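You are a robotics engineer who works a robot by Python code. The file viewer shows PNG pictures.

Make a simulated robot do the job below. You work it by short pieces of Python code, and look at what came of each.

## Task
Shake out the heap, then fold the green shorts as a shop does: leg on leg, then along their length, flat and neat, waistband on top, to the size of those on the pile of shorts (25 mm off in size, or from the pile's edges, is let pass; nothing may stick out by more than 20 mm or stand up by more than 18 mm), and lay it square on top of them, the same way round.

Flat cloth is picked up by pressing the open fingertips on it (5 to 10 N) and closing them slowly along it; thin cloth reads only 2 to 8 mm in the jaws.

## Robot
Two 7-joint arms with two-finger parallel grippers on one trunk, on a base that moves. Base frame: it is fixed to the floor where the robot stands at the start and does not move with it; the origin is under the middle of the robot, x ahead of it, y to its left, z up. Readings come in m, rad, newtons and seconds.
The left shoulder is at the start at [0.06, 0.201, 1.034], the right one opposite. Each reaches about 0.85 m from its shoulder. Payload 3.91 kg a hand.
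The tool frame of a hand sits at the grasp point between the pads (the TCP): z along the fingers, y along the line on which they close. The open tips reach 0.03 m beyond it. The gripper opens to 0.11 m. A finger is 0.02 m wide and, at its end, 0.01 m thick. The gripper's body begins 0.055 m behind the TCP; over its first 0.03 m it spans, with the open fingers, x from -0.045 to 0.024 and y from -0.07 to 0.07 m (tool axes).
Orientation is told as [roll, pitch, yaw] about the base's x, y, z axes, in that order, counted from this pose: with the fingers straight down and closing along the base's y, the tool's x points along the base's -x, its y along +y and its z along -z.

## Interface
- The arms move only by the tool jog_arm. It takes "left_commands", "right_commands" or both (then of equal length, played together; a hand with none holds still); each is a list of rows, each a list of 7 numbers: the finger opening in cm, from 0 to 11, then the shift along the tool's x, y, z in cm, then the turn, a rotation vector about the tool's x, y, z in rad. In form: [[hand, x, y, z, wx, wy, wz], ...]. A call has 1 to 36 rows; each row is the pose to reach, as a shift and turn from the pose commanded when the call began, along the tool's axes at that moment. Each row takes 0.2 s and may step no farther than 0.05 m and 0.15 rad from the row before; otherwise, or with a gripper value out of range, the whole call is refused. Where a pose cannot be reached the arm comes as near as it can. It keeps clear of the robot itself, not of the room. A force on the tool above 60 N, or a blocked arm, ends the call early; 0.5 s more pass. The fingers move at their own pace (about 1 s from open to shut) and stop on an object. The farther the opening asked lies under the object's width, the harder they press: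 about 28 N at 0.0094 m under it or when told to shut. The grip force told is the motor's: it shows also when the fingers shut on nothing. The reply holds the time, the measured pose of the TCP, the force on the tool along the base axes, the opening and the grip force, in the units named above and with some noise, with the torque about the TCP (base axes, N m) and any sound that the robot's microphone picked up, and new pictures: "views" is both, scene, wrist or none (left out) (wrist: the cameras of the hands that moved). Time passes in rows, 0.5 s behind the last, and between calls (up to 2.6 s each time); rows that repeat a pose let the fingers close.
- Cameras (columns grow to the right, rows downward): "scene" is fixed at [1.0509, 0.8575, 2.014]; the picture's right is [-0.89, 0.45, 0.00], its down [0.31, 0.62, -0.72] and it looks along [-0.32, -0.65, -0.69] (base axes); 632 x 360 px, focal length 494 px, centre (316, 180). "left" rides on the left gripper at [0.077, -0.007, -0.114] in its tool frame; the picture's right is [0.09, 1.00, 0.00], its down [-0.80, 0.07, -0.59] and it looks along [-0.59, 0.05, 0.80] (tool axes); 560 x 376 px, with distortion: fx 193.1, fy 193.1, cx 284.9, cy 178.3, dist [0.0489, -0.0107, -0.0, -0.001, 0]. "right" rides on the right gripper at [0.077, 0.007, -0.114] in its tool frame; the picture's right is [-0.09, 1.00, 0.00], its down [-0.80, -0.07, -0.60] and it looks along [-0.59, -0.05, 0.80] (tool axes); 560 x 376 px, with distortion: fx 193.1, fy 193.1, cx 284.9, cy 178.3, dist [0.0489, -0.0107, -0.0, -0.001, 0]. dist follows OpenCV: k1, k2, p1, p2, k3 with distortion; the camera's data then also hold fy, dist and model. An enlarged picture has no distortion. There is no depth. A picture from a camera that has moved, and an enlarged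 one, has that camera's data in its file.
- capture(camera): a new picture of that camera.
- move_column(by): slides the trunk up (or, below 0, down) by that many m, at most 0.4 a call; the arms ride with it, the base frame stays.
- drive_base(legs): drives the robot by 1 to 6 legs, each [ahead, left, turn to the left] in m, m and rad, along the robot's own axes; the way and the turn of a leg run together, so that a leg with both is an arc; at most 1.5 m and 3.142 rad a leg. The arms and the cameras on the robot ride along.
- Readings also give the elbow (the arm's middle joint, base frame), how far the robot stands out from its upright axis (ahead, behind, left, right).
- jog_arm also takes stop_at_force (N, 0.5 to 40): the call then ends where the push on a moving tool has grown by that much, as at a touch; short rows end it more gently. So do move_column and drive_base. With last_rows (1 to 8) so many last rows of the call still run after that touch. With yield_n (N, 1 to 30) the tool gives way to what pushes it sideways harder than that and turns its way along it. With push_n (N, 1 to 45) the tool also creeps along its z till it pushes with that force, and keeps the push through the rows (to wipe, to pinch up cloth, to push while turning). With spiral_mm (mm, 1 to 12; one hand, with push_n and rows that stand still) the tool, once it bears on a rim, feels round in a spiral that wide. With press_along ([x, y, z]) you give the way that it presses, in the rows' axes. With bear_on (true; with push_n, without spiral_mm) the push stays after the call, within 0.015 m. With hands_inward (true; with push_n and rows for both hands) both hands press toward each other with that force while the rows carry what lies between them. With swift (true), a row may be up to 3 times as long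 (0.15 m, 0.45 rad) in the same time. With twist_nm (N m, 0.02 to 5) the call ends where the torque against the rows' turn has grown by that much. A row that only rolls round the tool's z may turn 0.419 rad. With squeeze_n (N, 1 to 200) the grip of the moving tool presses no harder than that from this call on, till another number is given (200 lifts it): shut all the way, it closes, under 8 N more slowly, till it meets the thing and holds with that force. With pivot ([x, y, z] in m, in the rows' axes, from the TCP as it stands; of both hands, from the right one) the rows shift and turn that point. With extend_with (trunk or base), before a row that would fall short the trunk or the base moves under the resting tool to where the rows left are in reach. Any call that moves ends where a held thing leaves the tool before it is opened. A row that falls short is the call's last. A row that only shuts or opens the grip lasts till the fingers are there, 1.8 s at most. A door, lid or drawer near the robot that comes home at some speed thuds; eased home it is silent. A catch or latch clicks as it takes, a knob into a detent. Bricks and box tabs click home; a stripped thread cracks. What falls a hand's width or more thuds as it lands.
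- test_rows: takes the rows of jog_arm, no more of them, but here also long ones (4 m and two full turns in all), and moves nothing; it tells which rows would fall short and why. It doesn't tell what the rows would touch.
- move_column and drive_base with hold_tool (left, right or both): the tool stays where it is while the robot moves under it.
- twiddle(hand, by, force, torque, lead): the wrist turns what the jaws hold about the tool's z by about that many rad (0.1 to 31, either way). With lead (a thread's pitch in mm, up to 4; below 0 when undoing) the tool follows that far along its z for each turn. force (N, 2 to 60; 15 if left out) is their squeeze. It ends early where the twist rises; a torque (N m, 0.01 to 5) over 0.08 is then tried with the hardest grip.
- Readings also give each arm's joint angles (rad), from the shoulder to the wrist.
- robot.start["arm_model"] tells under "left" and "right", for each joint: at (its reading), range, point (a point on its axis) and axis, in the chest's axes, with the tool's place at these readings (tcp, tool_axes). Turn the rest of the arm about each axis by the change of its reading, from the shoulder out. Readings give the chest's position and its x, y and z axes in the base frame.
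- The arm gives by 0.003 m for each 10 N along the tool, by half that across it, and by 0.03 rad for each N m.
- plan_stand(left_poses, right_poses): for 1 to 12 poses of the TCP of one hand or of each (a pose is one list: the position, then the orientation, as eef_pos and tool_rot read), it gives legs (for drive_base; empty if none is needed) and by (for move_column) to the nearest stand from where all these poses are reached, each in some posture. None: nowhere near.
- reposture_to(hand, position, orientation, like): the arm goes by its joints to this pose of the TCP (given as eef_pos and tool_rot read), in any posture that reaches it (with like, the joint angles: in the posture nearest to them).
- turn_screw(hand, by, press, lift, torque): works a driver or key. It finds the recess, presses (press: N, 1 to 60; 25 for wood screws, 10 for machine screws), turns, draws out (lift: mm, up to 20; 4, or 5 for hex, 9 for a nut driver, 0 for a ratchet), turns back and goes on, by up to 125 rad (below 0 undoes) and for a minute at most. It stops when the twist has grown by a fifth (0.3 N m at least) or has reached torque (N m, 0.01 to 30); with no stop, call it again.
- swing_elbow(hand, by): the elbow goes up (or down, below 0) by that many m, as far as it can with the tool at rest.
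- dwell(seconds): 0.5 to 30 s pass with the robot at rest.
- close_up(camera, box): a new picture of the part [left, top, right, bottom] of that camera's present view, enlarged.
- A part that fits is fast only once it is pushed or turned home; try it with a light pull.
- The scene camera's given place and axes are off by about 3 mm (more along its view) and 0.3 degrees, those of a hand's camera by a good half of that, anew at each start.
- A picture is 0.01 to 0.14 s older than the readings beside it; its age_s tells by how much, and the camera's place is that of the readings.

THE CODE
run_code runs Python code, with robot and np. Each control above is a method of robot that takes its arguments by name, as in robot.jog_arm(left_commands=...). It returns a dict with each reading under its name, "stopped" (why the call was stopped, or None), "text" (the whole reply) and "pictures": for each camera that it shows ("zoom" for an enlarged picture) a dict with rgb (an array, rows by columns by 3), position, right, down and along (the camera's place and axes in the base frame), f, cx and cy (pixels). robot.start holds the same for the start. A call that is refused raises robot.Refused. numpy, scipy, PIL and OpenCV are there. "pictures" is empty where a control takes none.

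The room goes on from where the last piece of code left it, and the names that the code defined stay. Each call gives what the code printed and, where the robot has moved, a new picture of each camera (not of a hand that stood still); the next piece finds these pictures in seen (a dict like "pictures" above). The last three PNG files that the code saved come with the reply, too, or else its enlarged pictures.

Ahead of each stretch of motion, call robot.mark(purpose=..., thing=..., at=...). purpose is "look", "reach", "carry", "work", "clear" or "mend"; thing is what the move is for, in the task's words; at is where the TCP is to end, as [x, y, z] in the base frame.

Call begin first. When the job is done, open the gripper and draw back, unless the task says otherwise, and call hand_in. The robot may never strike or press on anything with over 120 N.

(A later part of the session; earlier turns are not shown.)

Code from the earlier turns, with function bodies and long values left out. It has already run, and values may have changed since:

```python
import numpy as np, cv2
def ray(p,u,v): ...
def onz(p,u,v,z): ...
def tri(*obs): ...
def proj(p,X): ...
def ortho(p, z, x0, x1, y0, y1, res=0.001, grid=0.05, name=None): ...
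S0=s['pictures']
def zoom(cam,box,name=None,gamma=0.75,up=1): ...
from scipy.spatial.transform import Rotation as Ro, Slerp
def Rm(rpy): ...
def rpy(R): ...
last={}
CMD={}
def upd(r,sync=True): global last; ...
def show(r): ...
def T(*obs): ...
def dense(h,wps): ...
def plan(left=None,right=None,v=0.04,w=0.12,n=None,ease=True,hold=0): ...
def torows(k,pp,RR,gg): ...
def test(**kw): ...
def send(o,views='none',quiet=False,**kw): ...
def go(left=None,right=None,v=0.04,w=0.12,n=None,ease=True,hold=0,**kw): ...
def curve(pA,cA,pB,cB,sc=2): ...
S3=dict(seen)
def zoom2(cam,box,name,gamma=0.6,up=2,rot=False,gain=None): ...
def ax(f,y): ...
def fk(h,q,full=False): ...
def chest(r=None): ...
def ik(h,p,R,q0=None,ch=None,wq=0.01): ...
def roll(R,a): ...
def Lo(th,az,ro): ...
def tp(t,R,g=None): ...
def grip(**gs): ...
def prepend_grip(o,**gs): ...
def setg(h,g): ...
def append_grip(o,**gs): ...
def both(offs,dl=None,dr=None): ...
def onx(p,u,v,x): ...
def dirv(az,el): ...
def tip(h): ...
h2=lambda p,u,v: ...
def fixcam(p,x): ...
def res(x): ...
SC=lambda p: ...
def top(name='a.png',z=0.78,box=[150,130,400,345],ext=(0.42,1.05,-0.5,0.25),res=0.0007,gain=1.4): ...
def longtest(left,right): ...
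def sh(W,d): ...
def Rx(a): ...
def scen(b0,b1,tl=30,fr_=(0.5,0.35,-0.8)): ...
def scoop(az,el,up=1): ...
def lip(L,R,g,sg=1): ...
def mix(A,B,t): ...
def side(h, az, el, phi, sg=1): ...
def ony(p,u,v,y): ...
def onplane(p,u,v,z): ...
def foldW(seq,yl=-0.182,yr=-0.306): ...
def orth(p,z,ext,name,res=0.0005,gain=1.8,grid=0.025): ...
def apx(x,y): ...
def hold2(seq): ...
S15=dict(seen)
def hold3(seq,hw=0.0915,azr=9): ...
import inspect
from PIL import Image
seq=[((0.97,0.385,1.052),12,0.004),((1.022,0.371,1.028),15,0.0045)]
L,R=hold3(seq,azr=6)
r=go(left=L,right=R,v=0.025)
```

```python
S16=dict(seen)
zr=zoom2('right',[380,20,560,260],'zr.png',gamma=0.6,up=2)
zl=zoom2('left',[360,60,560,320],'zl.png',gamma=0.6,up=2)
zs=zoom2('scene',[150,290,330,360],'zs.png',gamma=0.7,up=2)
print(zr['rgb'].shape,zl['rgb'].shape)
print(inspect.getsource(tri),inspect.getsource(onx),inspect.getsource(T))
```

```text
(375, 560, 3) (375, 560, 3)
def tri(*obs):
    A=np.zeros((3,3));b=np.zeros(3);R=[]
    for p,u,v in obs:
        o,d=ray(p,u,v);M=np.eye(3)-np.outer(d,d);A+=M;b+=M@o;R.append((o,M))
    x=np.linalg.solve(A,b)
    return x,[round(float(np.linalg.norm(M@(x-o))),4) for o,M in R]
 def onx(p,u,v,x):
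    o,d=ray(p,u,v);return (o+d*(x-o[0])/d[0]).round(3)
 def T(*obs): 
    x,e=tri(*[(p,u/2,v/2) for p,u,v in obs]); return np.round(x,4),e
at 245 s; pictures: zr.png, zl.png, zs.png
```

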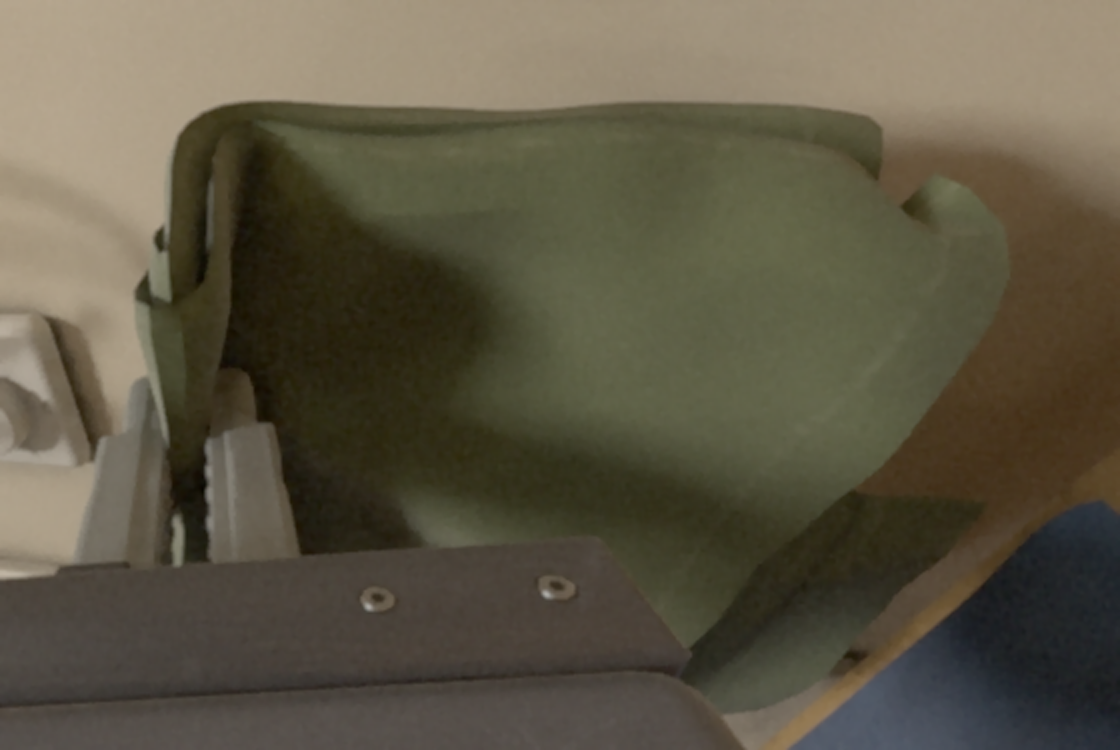

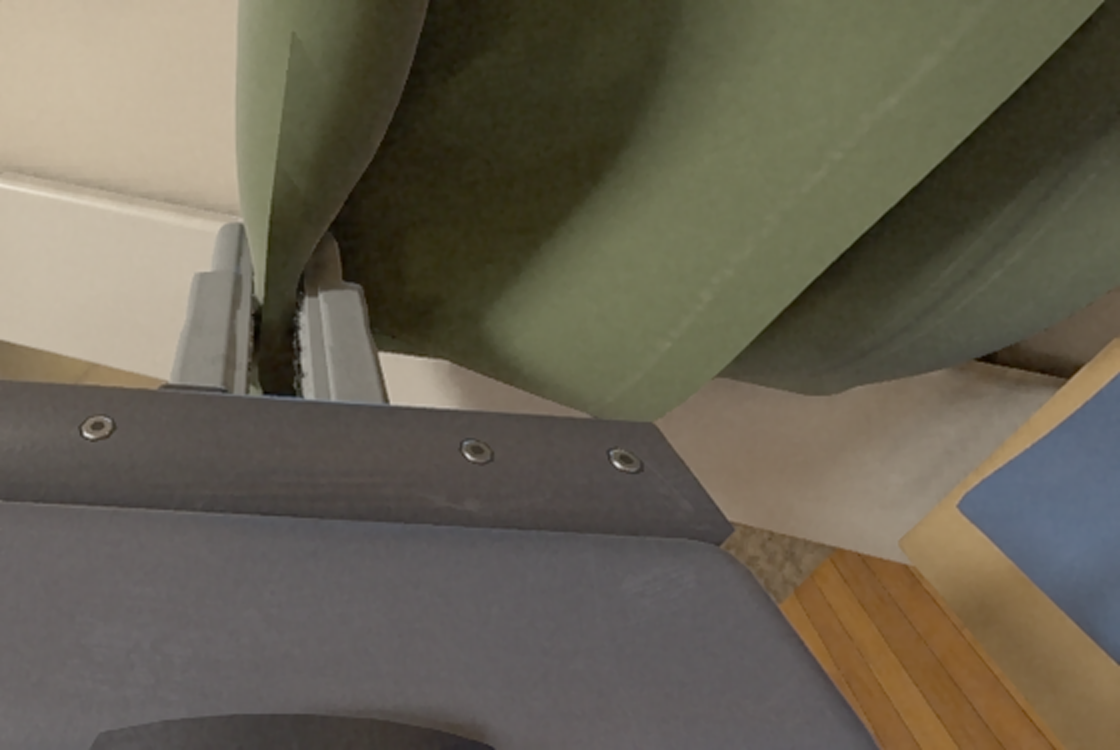

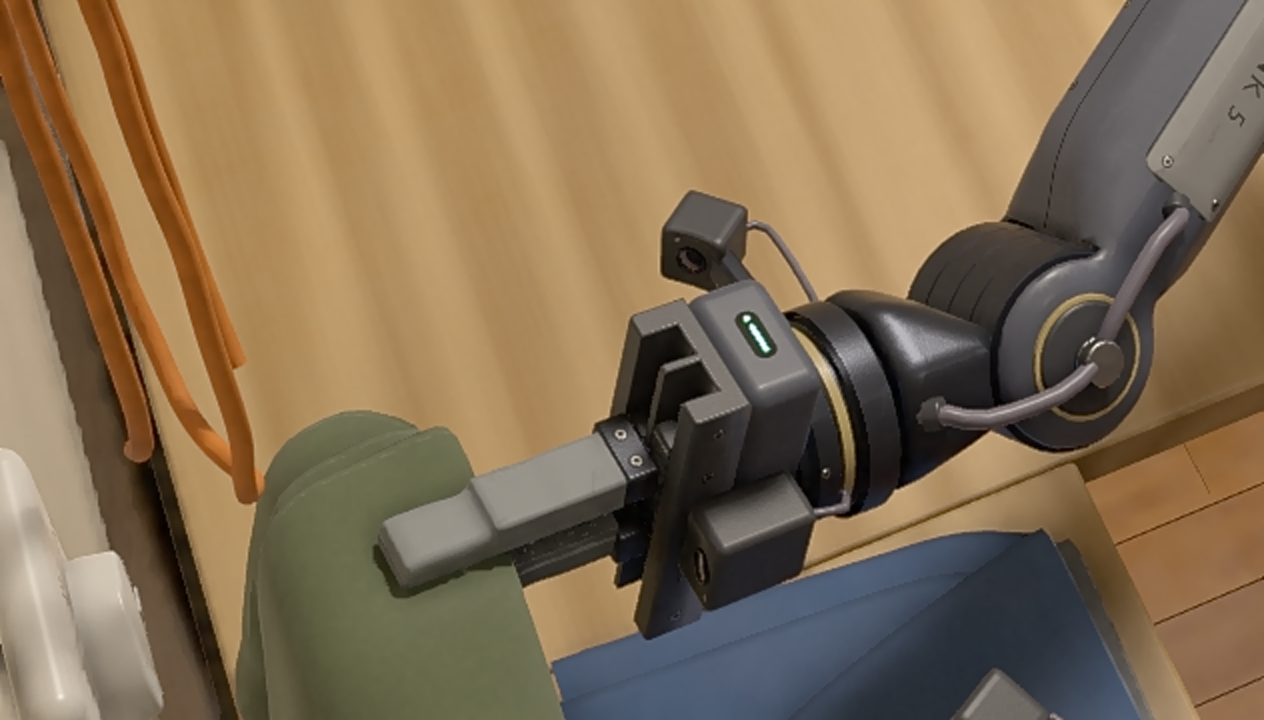

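```python
for x in (1.04,1.05,1.06,1.07,1.08):
    print(x,'waist R corner',onx(zr,980/2,507/2,x),'leg corner',onx(zr,1000/2,230/2,x),'leg2',onx(zr,880/2,125/2,x),' left cam: waist L',onx(zl,830/2,395/2,x),onx(zl,1119/2,290/2,x))
print('blue corner L',onz(zl,958/2,507/2,0.805),'blue R',onz(zr,1095/2,502/2,0.805))
```

```text
1.04 waist R corner [1.04  0.317 0.839] leg corner [1.04  0.249 0.874] leg2 [1.04  0.23  0.902]  left cam: waist L [1.04  0.475 0.873] [1.04  0.434 0.836]
1.05 waist R corner [1.05  0.325 0.83 ] leg corner [1.05  0.253 0.867] leg2 [1.05  0.232 0.896]  left cam: waist L [1.05  0.479 0.866] [1.05  0.436 0.826]
1.06 waist R corner [1.06  0.334 0.82 ] leg corner [1.06  0.257 0.86 ] leg2 [1.06  0.235 0.891]  left cam: waist L [1.06  0.484 0.858] [1.06  0.439 0.816]
1.07 waist R corner [1.07  0.342 0.81 ] leg corner [1.07  0.261 0.853] leg2 [1.07  0.238 0.886]  left cam: waist L [1.07  0.488 0.85 ] [1.07  0.441 0.806]
1.08 waist R corner [1.08  0.35  0.801] leg corner [1.08  0.265 0.845] leg2 [1.08 0.24 0.88]  left cam: waist L [1.08  0.493 0.843] [1.08  0.443 0.796]
blue corner L [1.06064534 0.51300336 0.805     ] blue R [1.05437798 0.32460966 0.805     ]
at 245 s; pictures: none, as the robot has not moved
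```

```python
def moved(pic,h,pnew,Rnew):
    p0=np.array(last[h+'_eef_pos']);R0=Rm(last[h+'_tool_rot'])
    q=dict(pic);M=Rnew@R0.T
    q['position']=pnew+M@(np.array(pic['position'])-p0)
    for k in ('right','down','along'): q[k]=M@np.array(pic[k])
    return q
Rr0=np.array([[0.09804571,0.14183302,0.98502306],[-0.9951799,0.01596258,0.09675824],[-0.002,-0.98976189,0.14271444]])
Rl0=np.array([[-0.08369813,0.13316581,0.98755329],[-0.99648915,-0.01317399,-0.08267903],[0.002,-0.99100621,0.13380092]])
pr0=moved(S16['right'],'right',np.array([0.8708,0.3262,1.0608]),Rr0)
pl0=moved(S16['left'],'left',np.array([0.8776,0.5173,1.061]),Rl0)
print('blue L corner',T((pl0,1045,299),(zl,958,507)))
print('blue R corner',T((pr0,1063,123),(zr,1095,502)))
print('side table far-left corner',T((pl0,963,334),(zl,900,542)))
print('waist R',T((pr0,1028,331),(zr,980,507)))
print('finger in scene', proj(SC(zs),tip('right')+np.array([0,0,0.014])))
```

```text
blue L corner (array([1.0826, 0.5335, 0.7518]), [0.0207, 0.0207])
blue R corner (array([1.0493, 0.3205, 0.8108]), [0.0003, 0.0003])
side table far-left corner (array([1.1506, 0.5972, 0.7069]), [0.008, 0.008])
waist R (array([1.3978, 0.6817, 0.4427]), [0.0531, 0.0531])
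finger in scene [[193.38610954 270.42110639]]
at 245 s; pictures: none, as the robot has not moved
```

```python
seq=[((1.003,0.371,1.003),13,0.0045),((0.97,0.371,0.971),10,0.0045),((0.92,0.371,0.924),3,0.0045),((0.865,0.371,0.874),-7,0.0045),((0.822,0.371,0.838),-16,0.0045)]
L,R=hold3(seq,azr=6)
test(left=L,right=R,v=0.022)
r=go(left=L,right=R,v=0.022)
print(tip('left'),tip('right'))
```

```text
14 rows: every row is in reach
t 248.9 stopped None base [0.199, 0.5231, 0.003] chest [0.2035, 0.5193, 1.0512]
left [0.7978 0.4661 0.8459] [-1.293  0.002  1.466] F [0.2, 0.3, 3.9] w 0.0102 28.1 elb [0.559, 0.63, 1.178]
right [0.7889 0.2773 0.847 ] [-1.293  0.002  1.677] F [0.4, -1.3, 0.4] w 0.0083 28.0 elb [0.455, 0.044, 1.088]
["left joints allow a turn about the tool's z of: [3.491, -3.142]", "right joints allow a turn about the tool's z of: [2.618, -4.712]"]
[0.8265 0.4625 0.838 ] [0.8175 0.2795 0.838 ]
at 249 s; pictures: scene, right, left
```

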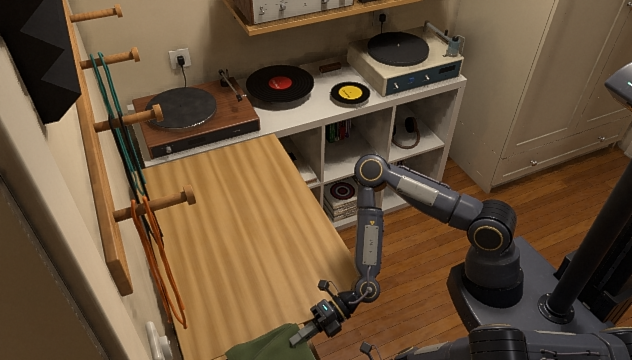

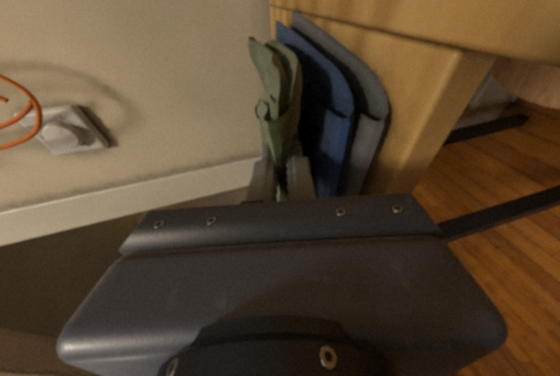

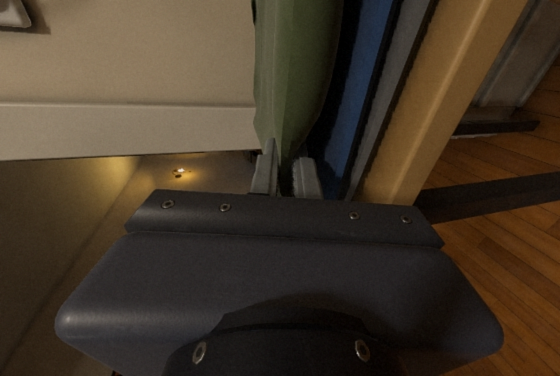

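```python
S17=dict(seen)
zr=zoom2('right',[210,0,420,210],'zr.png',gamma=0.6,up=2)
zl=zoom2('left',[200,0,480,220],'zl.png',gamma=0.6,up=2)
zs=zoom2('scene',[200,295,340,360],'zs.png',gamma=0.7,up=2)
```

```text
at 249 s; pictures: zr.png, zl.png, zs.png
```

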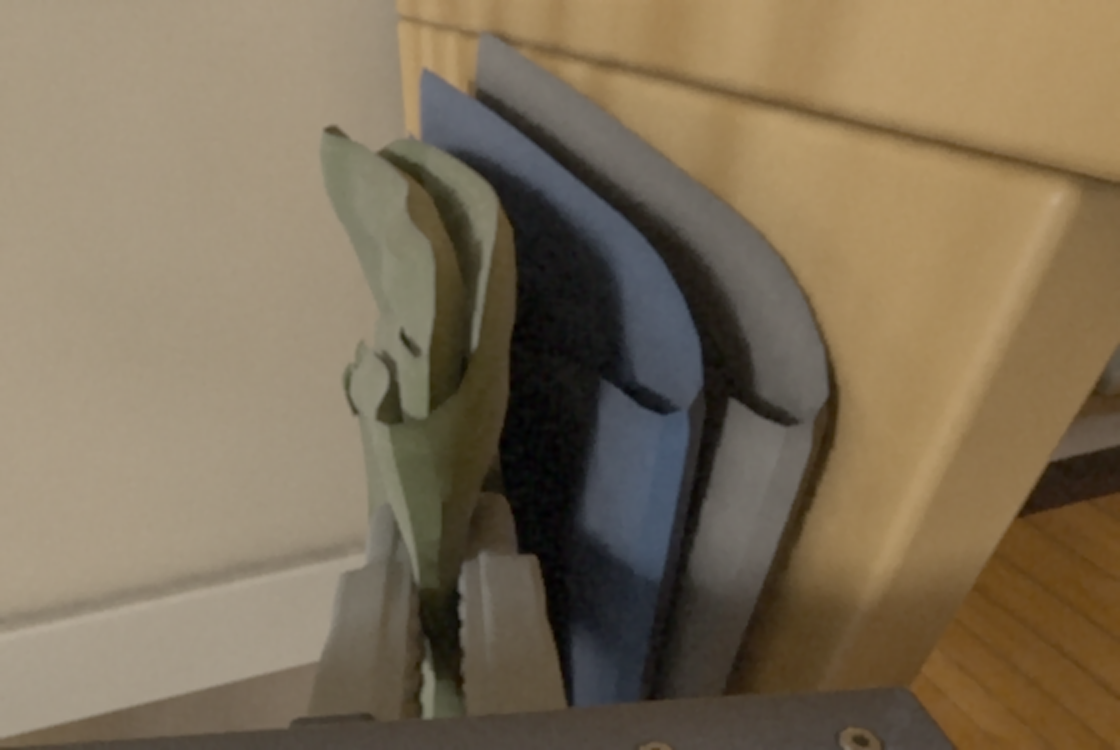

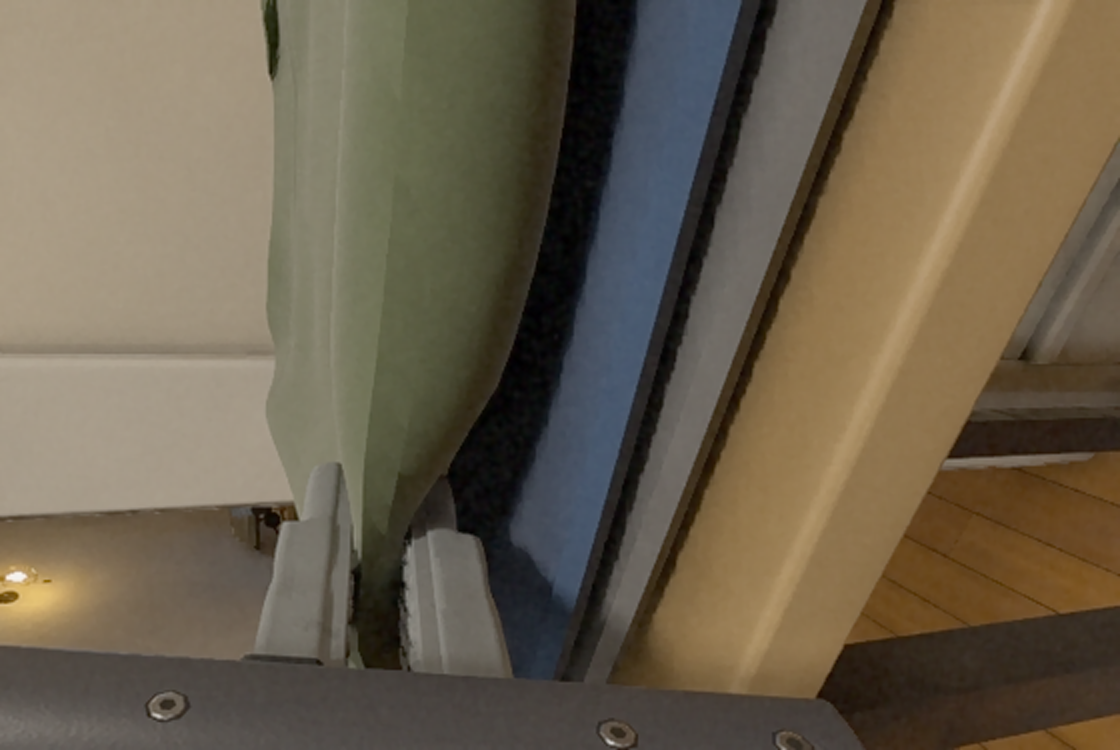

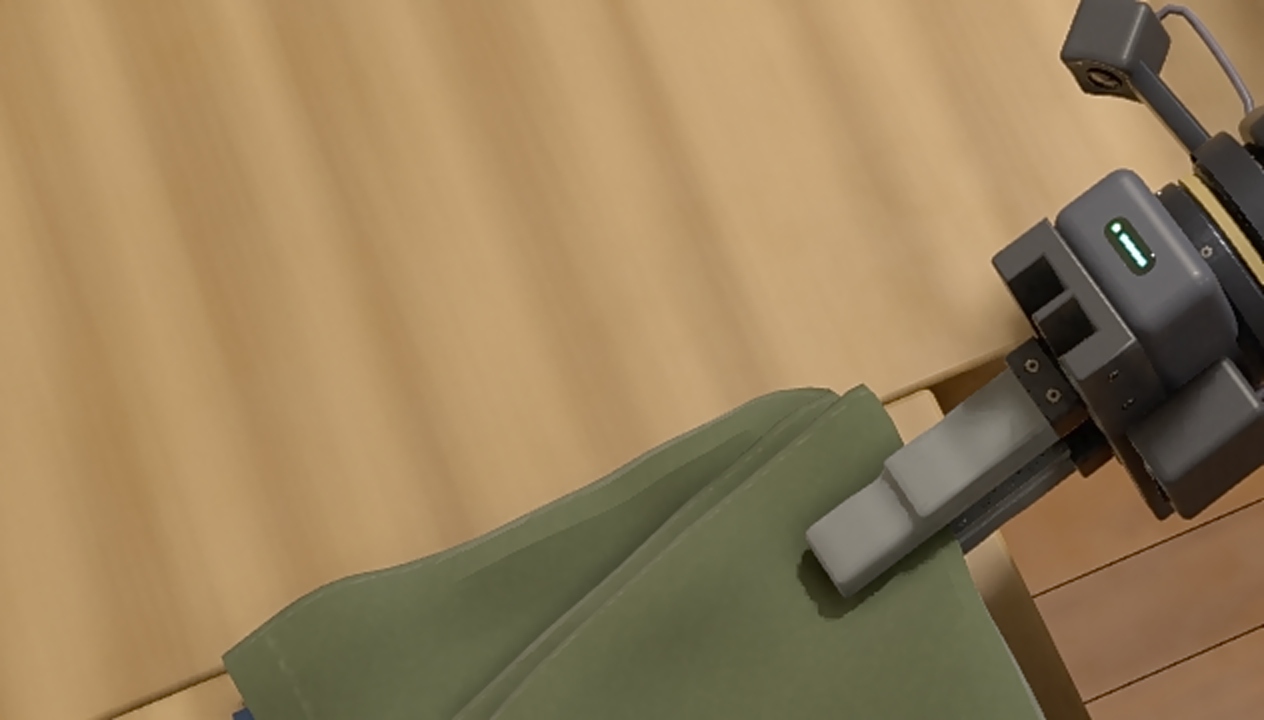

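```python
sz=SC(zs)
print('green leg corner',T((zr,330,130),(sz,224,657)))
print('green fold corner',T((zr,350,385),(sz,863,385)),T((zr,365,415),(sz,863,385)))
print('green lower fold',T((zr,425,417),(sz,832,392)))
for z in (0.795,0.80,0.805,0.81):
    print(z,'blue leg corner',onz(zr,425/2,68/2,z).round(4),'blue fold corner',onz(zr,680/2,410/2,z).round(4),onz(zr,600/2,376/2,z).round(4),'scene blue',onz(sz,233/2,713/2,z).round(4))
for z in (0.78,0.785,0.79):
    print(z,'grey leg corner',onz(zr,482/2,33/2,z).round(4),'grey fold',onz(zr,800/2,422/2,z).round(4),onz(zr,729/2,396/2,z).round(4))
print('side table corner',T((zr,1060,195),(sz,925,395)))
```

```text
green leg corner (array([0.9821, 0.2236, 0.8308]), [0.0014, 0.0014])
green fold corner (array([0.7935, 0.2383, 0.858 ]), [0.0047, 0.0047]) (array([0.7927, 0.2406, 0.8575]), [0.0022, 0.0022])
green lower fold (array([0.7978, 0.2396, 0.849 ]), [0.0032, 0.0032])
0.795 blue leg corner [0.9878 0.2087 0.795 ] blue fold corner [0.8023 0.2535 0.795 ] [0.838  0.2601 0.795 ] scene blue [0.9832 0.2234 0.795 ]
0.8 blue leg corner [0.9682 0.2074 0.8   ] blue fold corner [0.7947 0.2493 0.8   ] [0.8281 0.2555 0.8   ] scene blue [0.9835 0.226  0.8   ]
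0.805 blue leg corner [0.9486 0.2062 0.805 ] blue fold corner [0.7871 0.2451 0.805 ] [0.8182 0.2509 0.805 ] scene blue [0.9837 0.2286 0.805 ]
0.81 blue leg corner [0.929  0.2049 0.81  ] blue fold corner [0.7795 0.241  0.81  ] [0.8083 0.2463 0.81  ] scene blue [0.984  0.2312 0.81  ]
0.78 grey leg corner [0.9696 0.2002 0.78  ] grey fold [0.7862 0.2517 0.78  ] [0.8081 0.2556 0.78  ]
0.785 grey leg corner [0.9542 0.1996 0.785 ] grey fold [0.7808 0.2483 0.785 ] [0.8014 0.252  0.785 ]
0.79 grey leg corner [0.9388 0.199  0.79  ] grey fold [0.7753 0.2449 0.79  ] [0.7948 0.2484 0.79  ]
side table corner (array([0.7587, 0.2116, 0.7771]), [0.0001, 0.0001])
at 249 s; pictures: none, as the robot has not moved
```

```python
L,R=hold3([((0.815,0.3725,0.834),-17,0.0045)],azr=6)
o=plan(left=L,right=R,v=0.004,n=2)
r=send(o)
robot.mark(purpose="clear", thing="green shorts on the pile", at=[0.70,0.372,0.85])
Rl=L[0][1];Rr=R[0][1]
tl=tip('left');tr=tip('right')
setg('left',3.0);setg('right',3.0)
o=plan(left=[tp(tl+[-0.02,0,0.003],Rl,3.2),tp(tl+[-0.05,0,0.004],Rl,3.6),tp(tl+[-0.085,0,0.012],Rl,3.6)],
       right=[tp(tr+[-0.02,0,0.003],Rr,3.2),tp(tr+[-0.05,0,0.004],Rr,3.6),tp(tr+[-0.085,0,0.012],Rr,3.6)],v=0.014)
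o=prepend_grip(o)
print(robot.test_rows(left_commands=o['left'][0],right_commands=o['right'][0])['text'])
r=send(o)
```

```text
t 250.0 stopped None base [0.199, 0.5231, 0.003] chest [0.2034, 0.5194, 1.05]
left [0.7916 0.4682 0.8429] [-1.274  0.002  1.463] F [0.5, -0.7, 3.9] w 0.0102 27.7 elb [0.557, 0.628, 1.182]
right [0.7822 0.2788 0.8431] [-1.283  0.002  1.679] F [0.5, -1.1, 0.2] w 0.0083 27.9 elb [0.454, 0.044, 1.087]
["left joints allow a turn about the tool's z of: [3.491, -3.142]", "right joints allow a turn about the tool's z of: [2.443, -4.712]"]
every row is in reach
t 252.8 stopped None base [0.199, 0.5231, 0.003] chest [0.203, 0.5192, 1.0508]
left [0.7064 0.468  0.8547] [-1.272 -0.002  1.463] F [0.3, 0.8, 4.3] w 0.0351 0.1 elb [0.542, 0.612, 1.201]
right [0.6973 0.2782 0.8553] [-1.272 -0.005  1.679] F [-0.1, -2.8, 0.7] w 0.0351 0.1 elb [0.413, 0.021, 1.1]
["left joints allow a turn about the tool's z of: [3.491, -3.142]", "right joints allow a turn about the tool's z of: [2.793, -4.712]"]
at 253 s; pictures: scene, right, left
```

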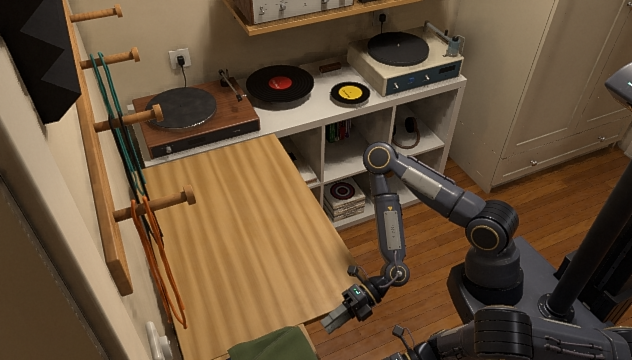

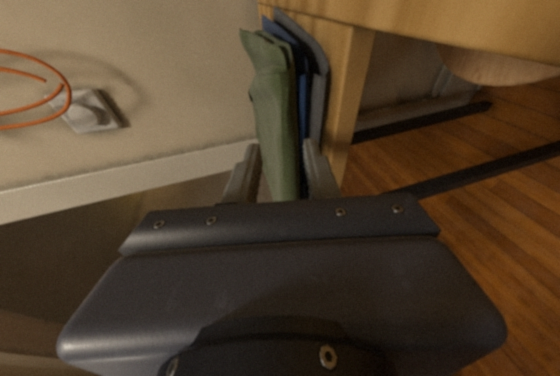

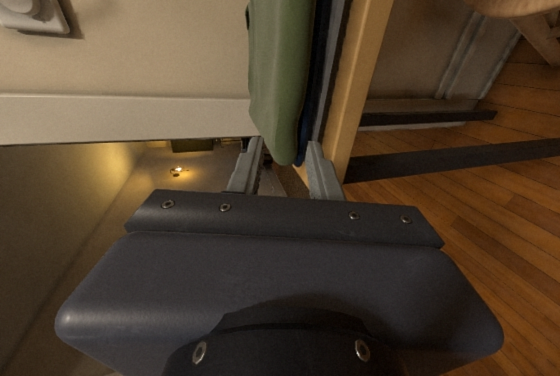

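```python
S18=dict(seen)
zr=zoom2('right',[200,0,370,150],'zr.png',gamma=0.6,up=2)
zl=zoom2('left',[190,0,400,190],'zl.png',gamma=0.6,up=2)
zs=zoom2('scene',[200,295,340,360],'zs.png',gamma=0.7,up=2)
```

```text
at 253 s; pictures: zr.png, zl.png, zs.png
```

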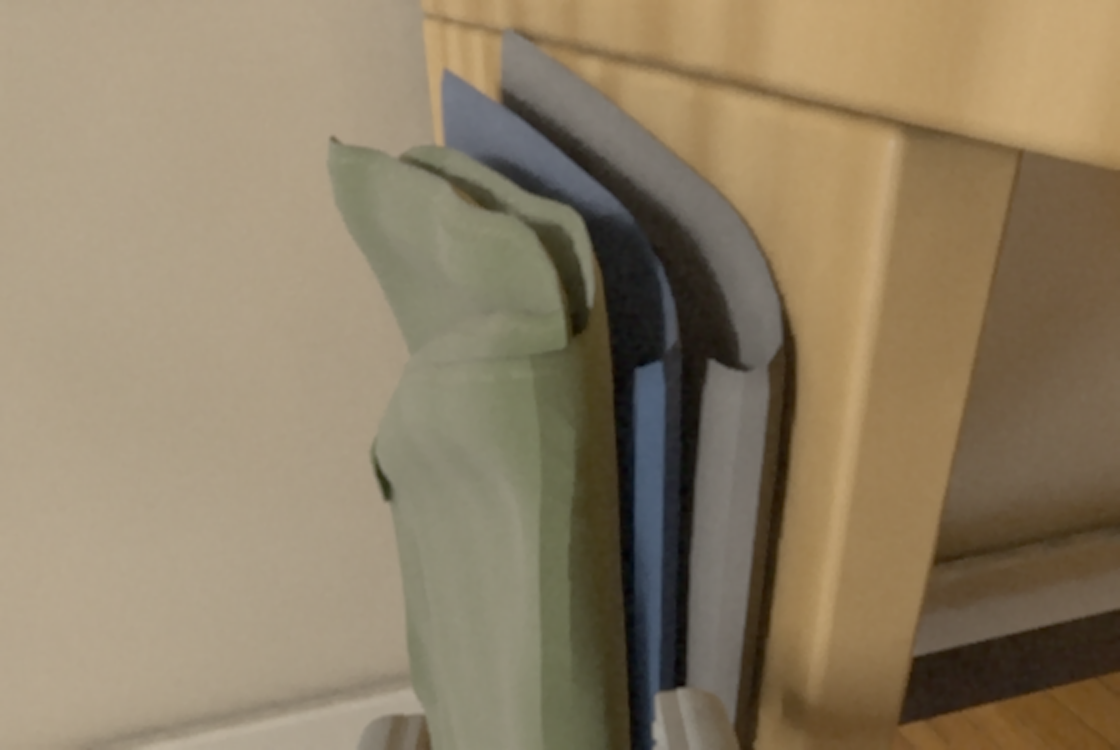

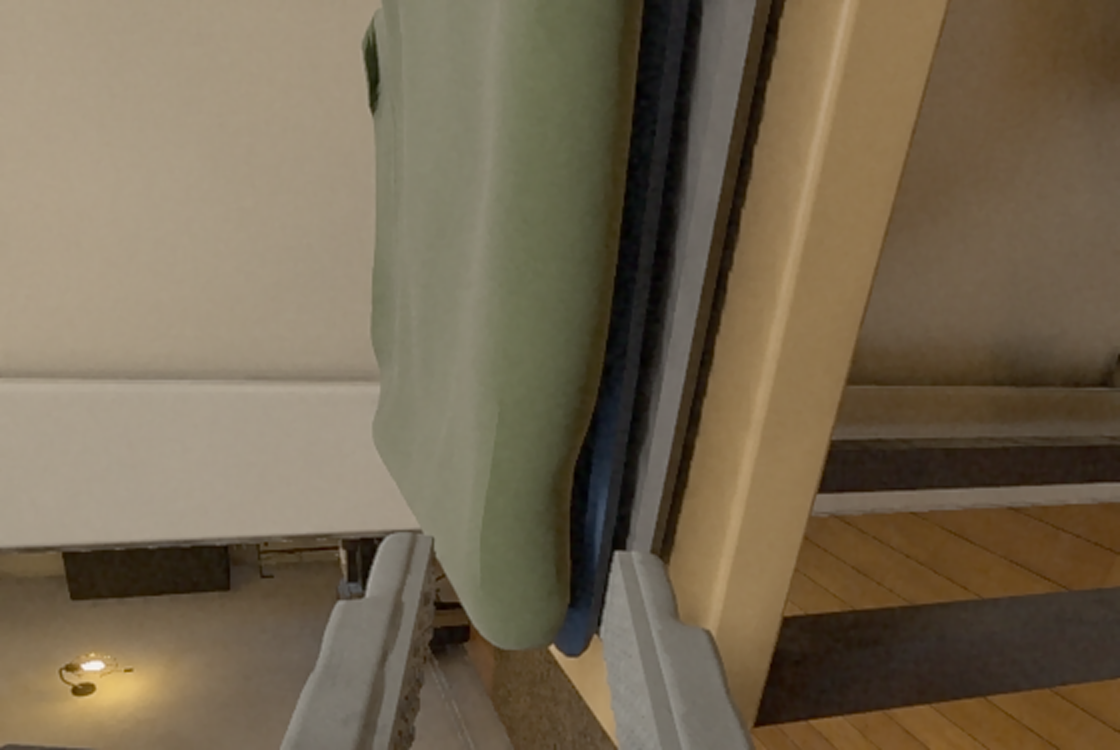

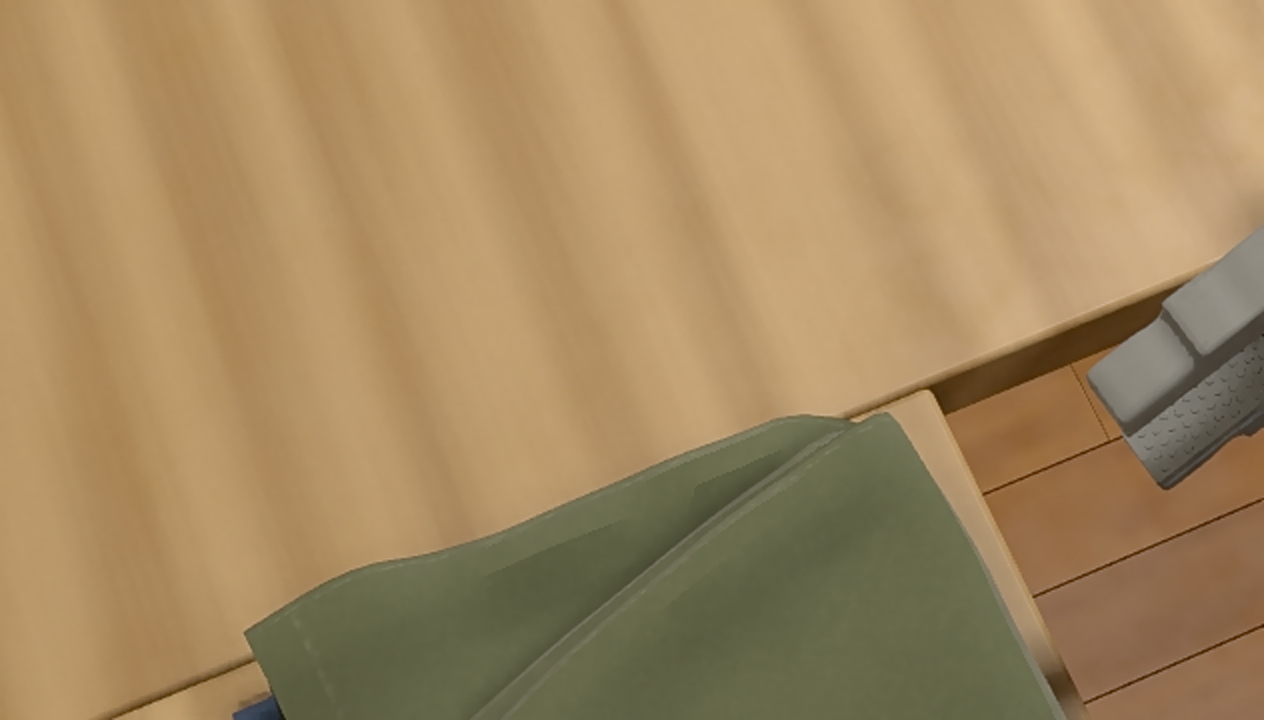

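```python
sz=SC(zs)
print('green leg corner',T((zr,333,138),(sz,245,632)))
print('green fold corner',T((zr,538,358),(sz,888,413)),T((zr,565,348),(sz,852,422)))
print('side table corner',T((zr,893,135),(sz,925,395)))
print('dog-ear',T((zr,388,500),(zl,374,112)),T((zr,373,447),(zl,368,25)))
for k,(u,v) in dict(farL=(374,435),nearLtop=(480,640),nearLbot=(555,635),blueNL=(575,655),farmid=(374,300),farmid2=(378,150)).items():
    print(k,[onx(zl,u/2,v/2,x).tolist() for x in ((1.04,1.05) if k.startswith('far') else (0.785,0.795))])
# heights of fold edge along the way
for (u,v) in ((488,120),(498,410),(635,60),(580,440)):
    print((u,v),[onx(zl,u/2,v/2,x).tolist() for x in (0.785,0.795,0.81,0.83)])
for (u,v) in ((540,500),(575,500),(612,500),(640,500),(680,500),(700,500),(760,500)):
    print((u,v),[onx(zr,u/2,v/2,x).tolist() for x in (0.78,0.79,0.81)])
print(zr['position'],zl['position'])
```

```text
green leg corner (array([0.9746, 0.2217, 0.8352]), [0.0013, 0.0013])
green fold corner (array([0.7832, 0.2393, 0.8298]), [0.0004, 0.0004]) (array([0.7917, 0.2375, 0.8237]), [0.0029, 0.0029])
side table corner (array([0.7592, 0.2111, 0.7784]), [0.0012, 0.0012])
dog-ear (array([1.0457, 0.355 , 0.8277]), [0.0026, 0.0026]) (array([1.0292, 0.3268, 0.8317]), [0.0028, 0.0028])
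farL [[1.04, 0.499, 0.832], [1.05, 0.501, 0.83]]
nearLtop [[0.785, 0.501, 0.84], [0.795, 0.506, 0.837]]
nearLbot [[0.785, 0.502, 0.817], [0.795, 0.507, 0.813]]
blueNL [[0.785, 0.509, 0.81], [0.795, 0.514, 0.806]]
farmid [[1.04, 0.433, 0.829], [1.05, 0.434, 0.828]]
farmid2 [[1.04, 0.37, 0.825], [1.05, 0.369, 0.823]]
(488, 120) [[0.785, 0.382, 0.841], [0.795, 0.381, 0.839], [0.81, 0.379, 0.835], [0.83, 0.377, 0.829]]
(498, 410) [[0.785, 0.439, 0.837], [0.795, 0.441, 0.834], [0.81, 0.443, 0.83], [0.83, 0.447, 0.824]]
(635, 60) [[0.785, 0.369, 0.81], [0.795, 0.367, 0.806], [0.81, 0.365, 0.799], [0.83, 0.361, 0.79]]
(580, 440) [[0.785, 0.446, 0.815], [0.795, 0.448, 0.811], [0.81, 0.452, 0.804], [0.83, 0.456, 0.796]]
(540, 500) [[0.78, 0.263, 0.832], [0.79, 0.266, 0.83], [0.81, 0.274, 0.824]]
(575, 500) [[0.78, 0.264, 0.825], [0.79, 0.268, 0.822], [0.81, 0.276, 0.816]]
(612, 500) [[0.78, 0.265, 0.818], [0.79, 0.269, 0.814], [0.81, 0.277, 0.808]]
(640, 500) [[0.78, 0.266, 0.812], [0.79, 0.27, 0.808], [0.81, 0.278, 0.801]]
(680, 500) [[0.78, 0.268, 0.804], [0.79, 0.272, 0.799], [0.81, 0.28, 0.791]]
(700, 500) [[0.78, 0.268, 0.799], [0.79, 0.273, 0.795], [0.81, 0.281, 0.786]]
(760, 500) [[0.78, 0.271, 0.786], [0.79, 0.275, 0.781], [0.81, 0.284, 0.77]]
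[0.5946 0.1898 0.8825] [0.5911 0.4026 0.8946]
at 253 s; pictures: none, as the robot has not moved
```

```python
robot.mark(purpose="look", thing="green shorts on the pile", at=[0.79,0.39,0.99])
Rl0=CMD['left'][1];Rr0=CMD['right'][1]
Rl1=ax(dirv(-3,-52),[0,1,0])
if Rl1[2,0]<0: Rl1=ax(dirv(-3,-52),[0,-1,0])
print(Rl1.round(2))
Rr1=ax(dirv(55,-15),[0,0,-1])
sl=Slerp([0,1],Ro.from_matrix([Rl0,Rl1]));sr=Slerp([0,1],Ro.from_matrix([Rr0,Rr1]))
Lw=[tp([0.735,0.455,0.91],sl(0.3).as_matrix(),3.0),tp([0.77,0.42,0.955],sl(0.7).as_matrix(),2),tp([0.81,0.385,0.965],Rl1,1.5)]
Rw=[tp([0.735,0.18,0.87],sr(0.25).as_matrix(),3.6),tp([0.83,0.11,0.87],sr(0.65).as_matrix(),3.6),tp([0.93,0.10,0.865],Rr1,3.6)]
test(left=Lw,right=Rw,v=0.035)
```

```text
[[ 0.79 -0.02  0.61]
 [ 0.   -1.   -0.03]
 [ 0.62  0.03 -0.79]]
16 rows: right hand would fall short: row 15, 16 (row 15: joint 4 at its end (1 is at the shoulder); short by 0.013 m and 0.035 rad; no clear posture reaches the last pose from here; it does with the base 0.071 m ahead and -0.071 to the left; it does with the tool turned by [-0.07, -0.105, -0.506] rad about the base axes; with extend_with the robot looks for a place from which the rows are in reach)
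at 253 s; pictures: scene
```

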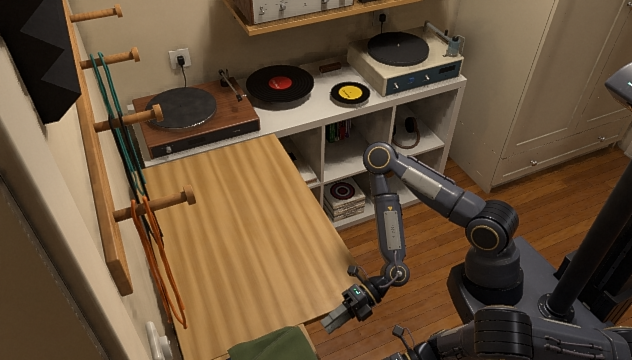

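```python
Rr1=ax(dirv(48,-14),[0,0,-1]);sr=Slerp([0,1],Ro.from_matrix([Rr0,Rr1]))
Rw=[tp([0.735,0.195,0.87],sr(0.25).as_matrix(),3.6),tp([0.82,0.15,0.87],sr(0.65).as_matrix(),3.6),tp([0.91,0.15,0.862],Rr1,3.6)]
o=plan(left=Lw,right=Rw,v=0.035)
t=robot.test_rows(left_commands=o['left'][0],right_commands=o['right'][0])['text'];print(t)
if 'every row' in t: r=send(o)
```

```text
every row is in reach
t 256.6 stopped None base [0.199, 0.5231, 0.003] chest [0.2035, 0.5189, 1.0505]
left [0.7923 0.3868 0.9891] [0.026 0.661 3.138] F [2.5, 2.4, 4.5] w 0.0162 0.0 elb [0.548, 0.676, 1.221]
right [0.8909 0.1282 0.8697] [-1.325 -0.005  2.412] F [-0.4, -2.2, 1.0] w 0.0351 0.1 elb [0.459, 0.075, 0.926]
["left joints allow a turn about the tool's z of: [4.363, -1.571]", "right joints allow a turn about the tool's z of: [2.967, -3.142]"]
at 257 s; pictures: scene, right, left
```

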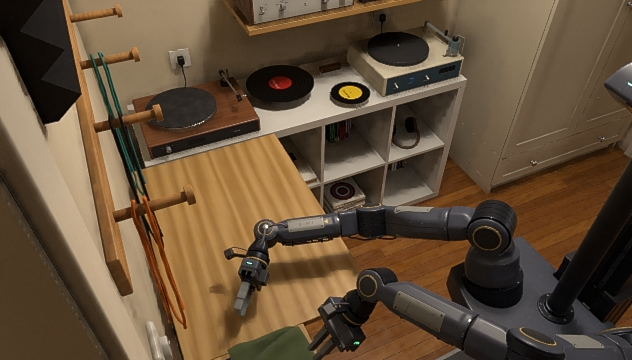

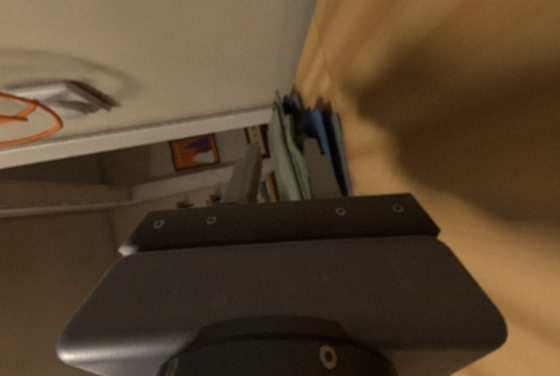

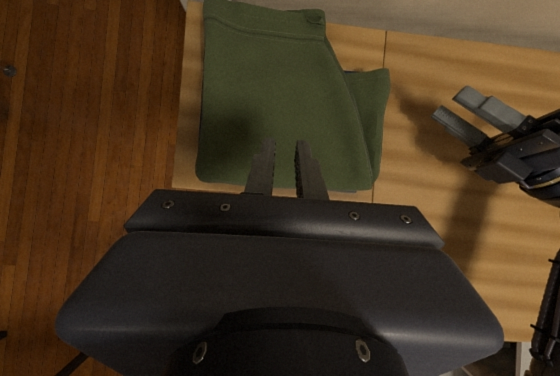

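```python
S19=dict(seen)
zr=zoom2('right',[250,75,370,205],'zr.png',gamma=0.55,up=2,gain=1.3)
zl=zoom2('left',[170,0,420,200],'zl.png',gamma=0.6,up=2,gain=1.3)
orth(zl,0.828,(0.74,1.10,0.17,0.56),'o1.png',res=0.0004,gain=1.8)
print(zl['position'],zr['position'])
```

```text
[0.7828 0.3964 1.1266] [ 0.8729 -0.0068  0.8908]
at 257 s; pictures: zr.png, zl.png, o1.png
```

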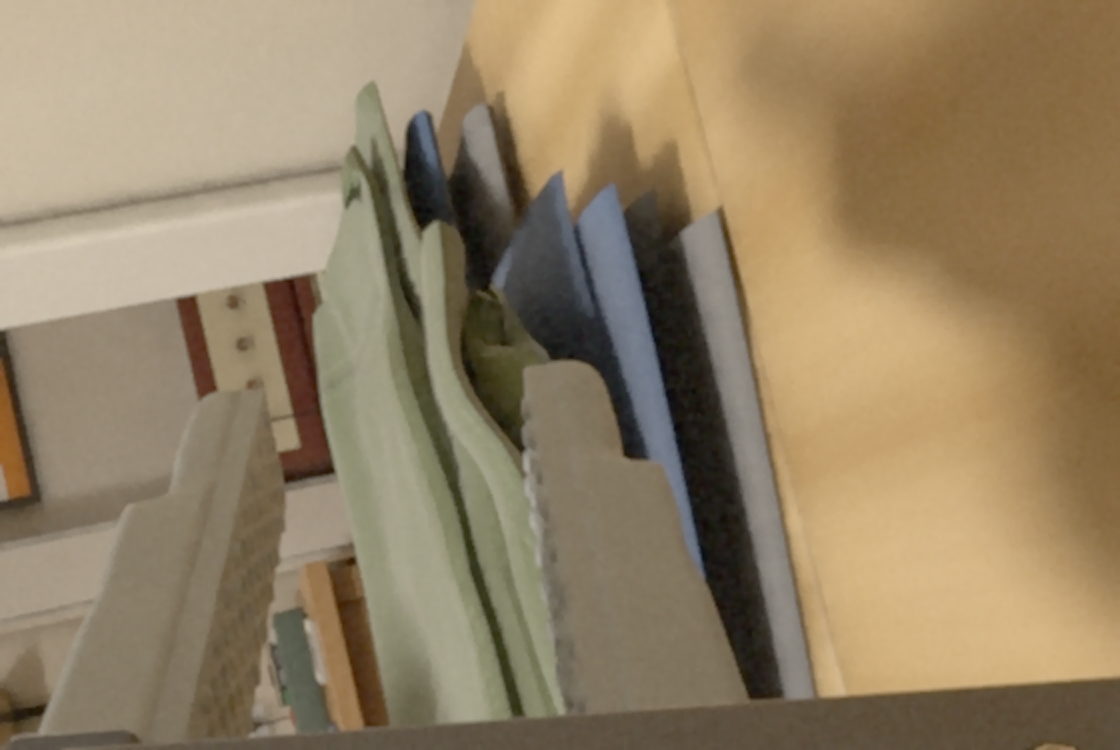

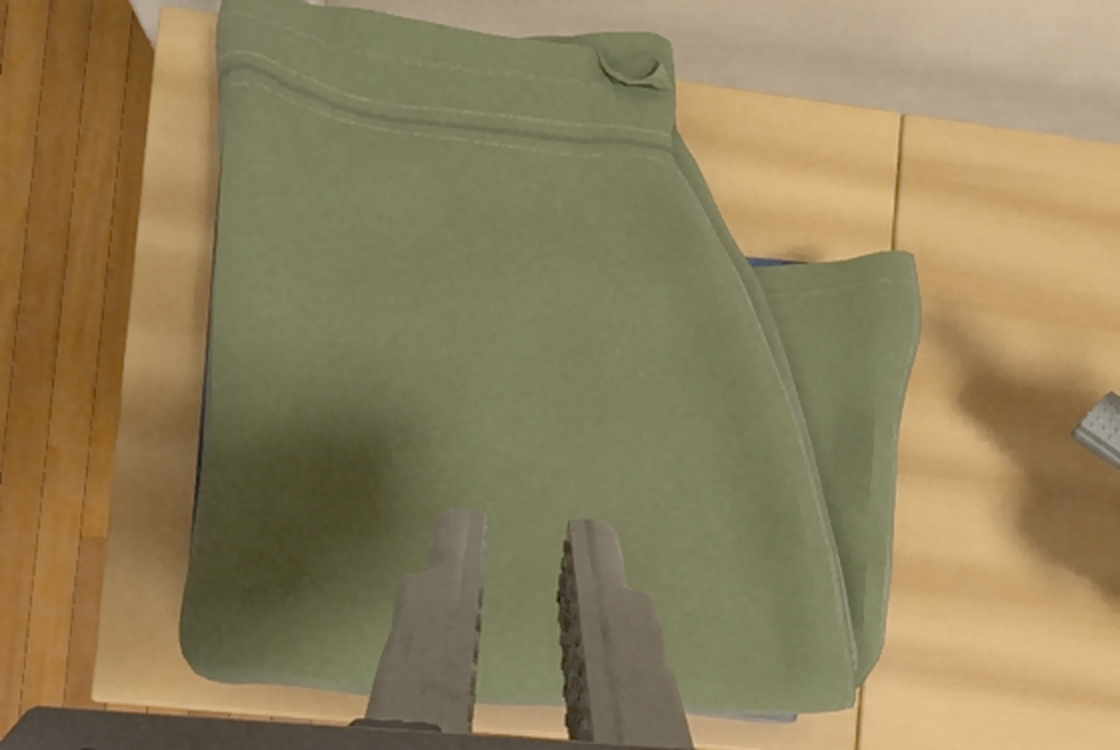

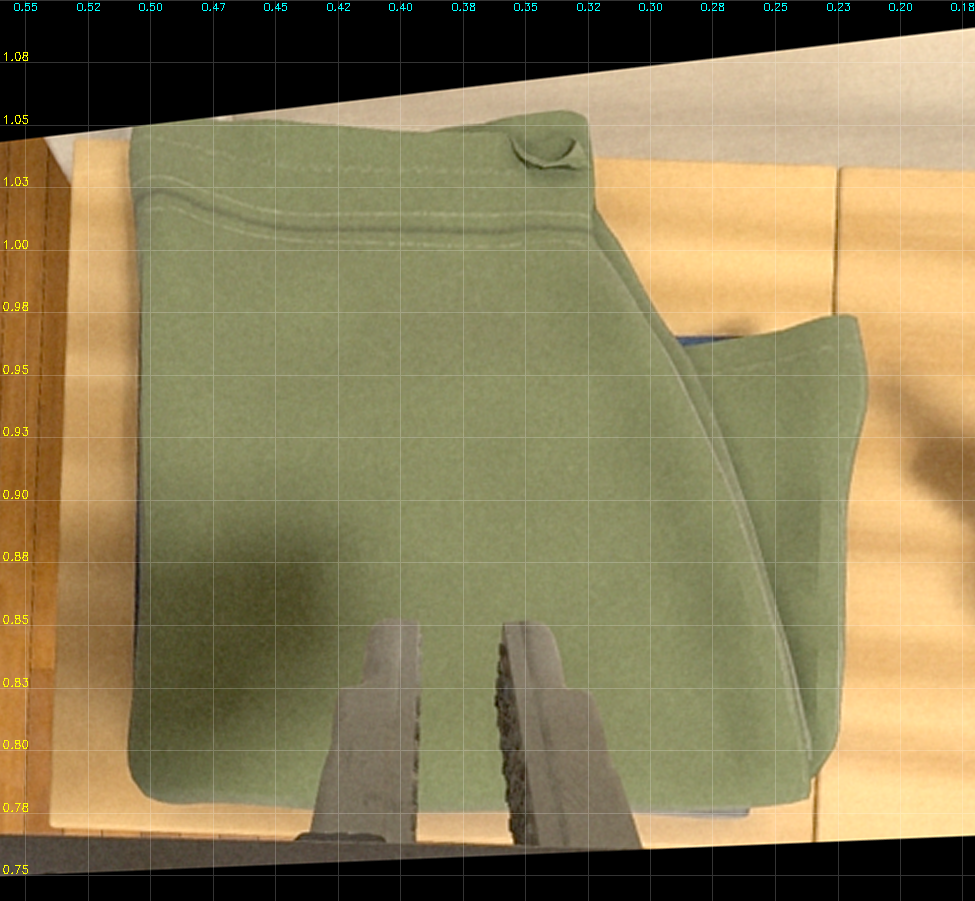

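```python
za=zoom2('right',[272,85,328,160],'za.png',gamma=0.5,up=2,gain=1.6)
zb=zoom2('left',[285,0,345,45],'zb.png',gamma=0.6,up=2,gain=1.6)
zc=zoom2('left',[335,50,405,110],'zc.png',gamma=0.6,up=2,gain=1.6)
print('leg corner',T((zr,437,222),(zl,908,253)))
print('waist lower corner',T((zr,372,82),(zl,660,35)))
print('dogear',T((zr,352,148),(zl,658,62)))
for y in (0.22,0.24,0.26): 
    o,d=ray(zr,480/2,292/2);print(y,(o+d*(y-o[1])/d[1]).round(4),end=' ');o,d=ray(zr,548/2,358/2);print((o+d*(y-o[1])/d[1]).round(4))
```

```text
leg corner (array([0.9703, 0.2227, 0.8342]), [0.0009, 0.0009])
waist lower corner (array([1.0644, 0.3275, 0.8184]), [0.0004, 0.0004])
dogear (array([1.0445, 0.3299, 0.8287]), [0.0012, 0.0012])
0.22 [0.9531 0.22   0.8299] [0.9362 0.22   0.819 ]
0.24 [0.9602 0.24   0.8246] [0.9418 0.24   0.8127]
0.26 [0.9673 0.26   0.8192] [0.9474 0.26   0.8064]
at 257 s; pictures: za.png, zb.png, zc.png
```

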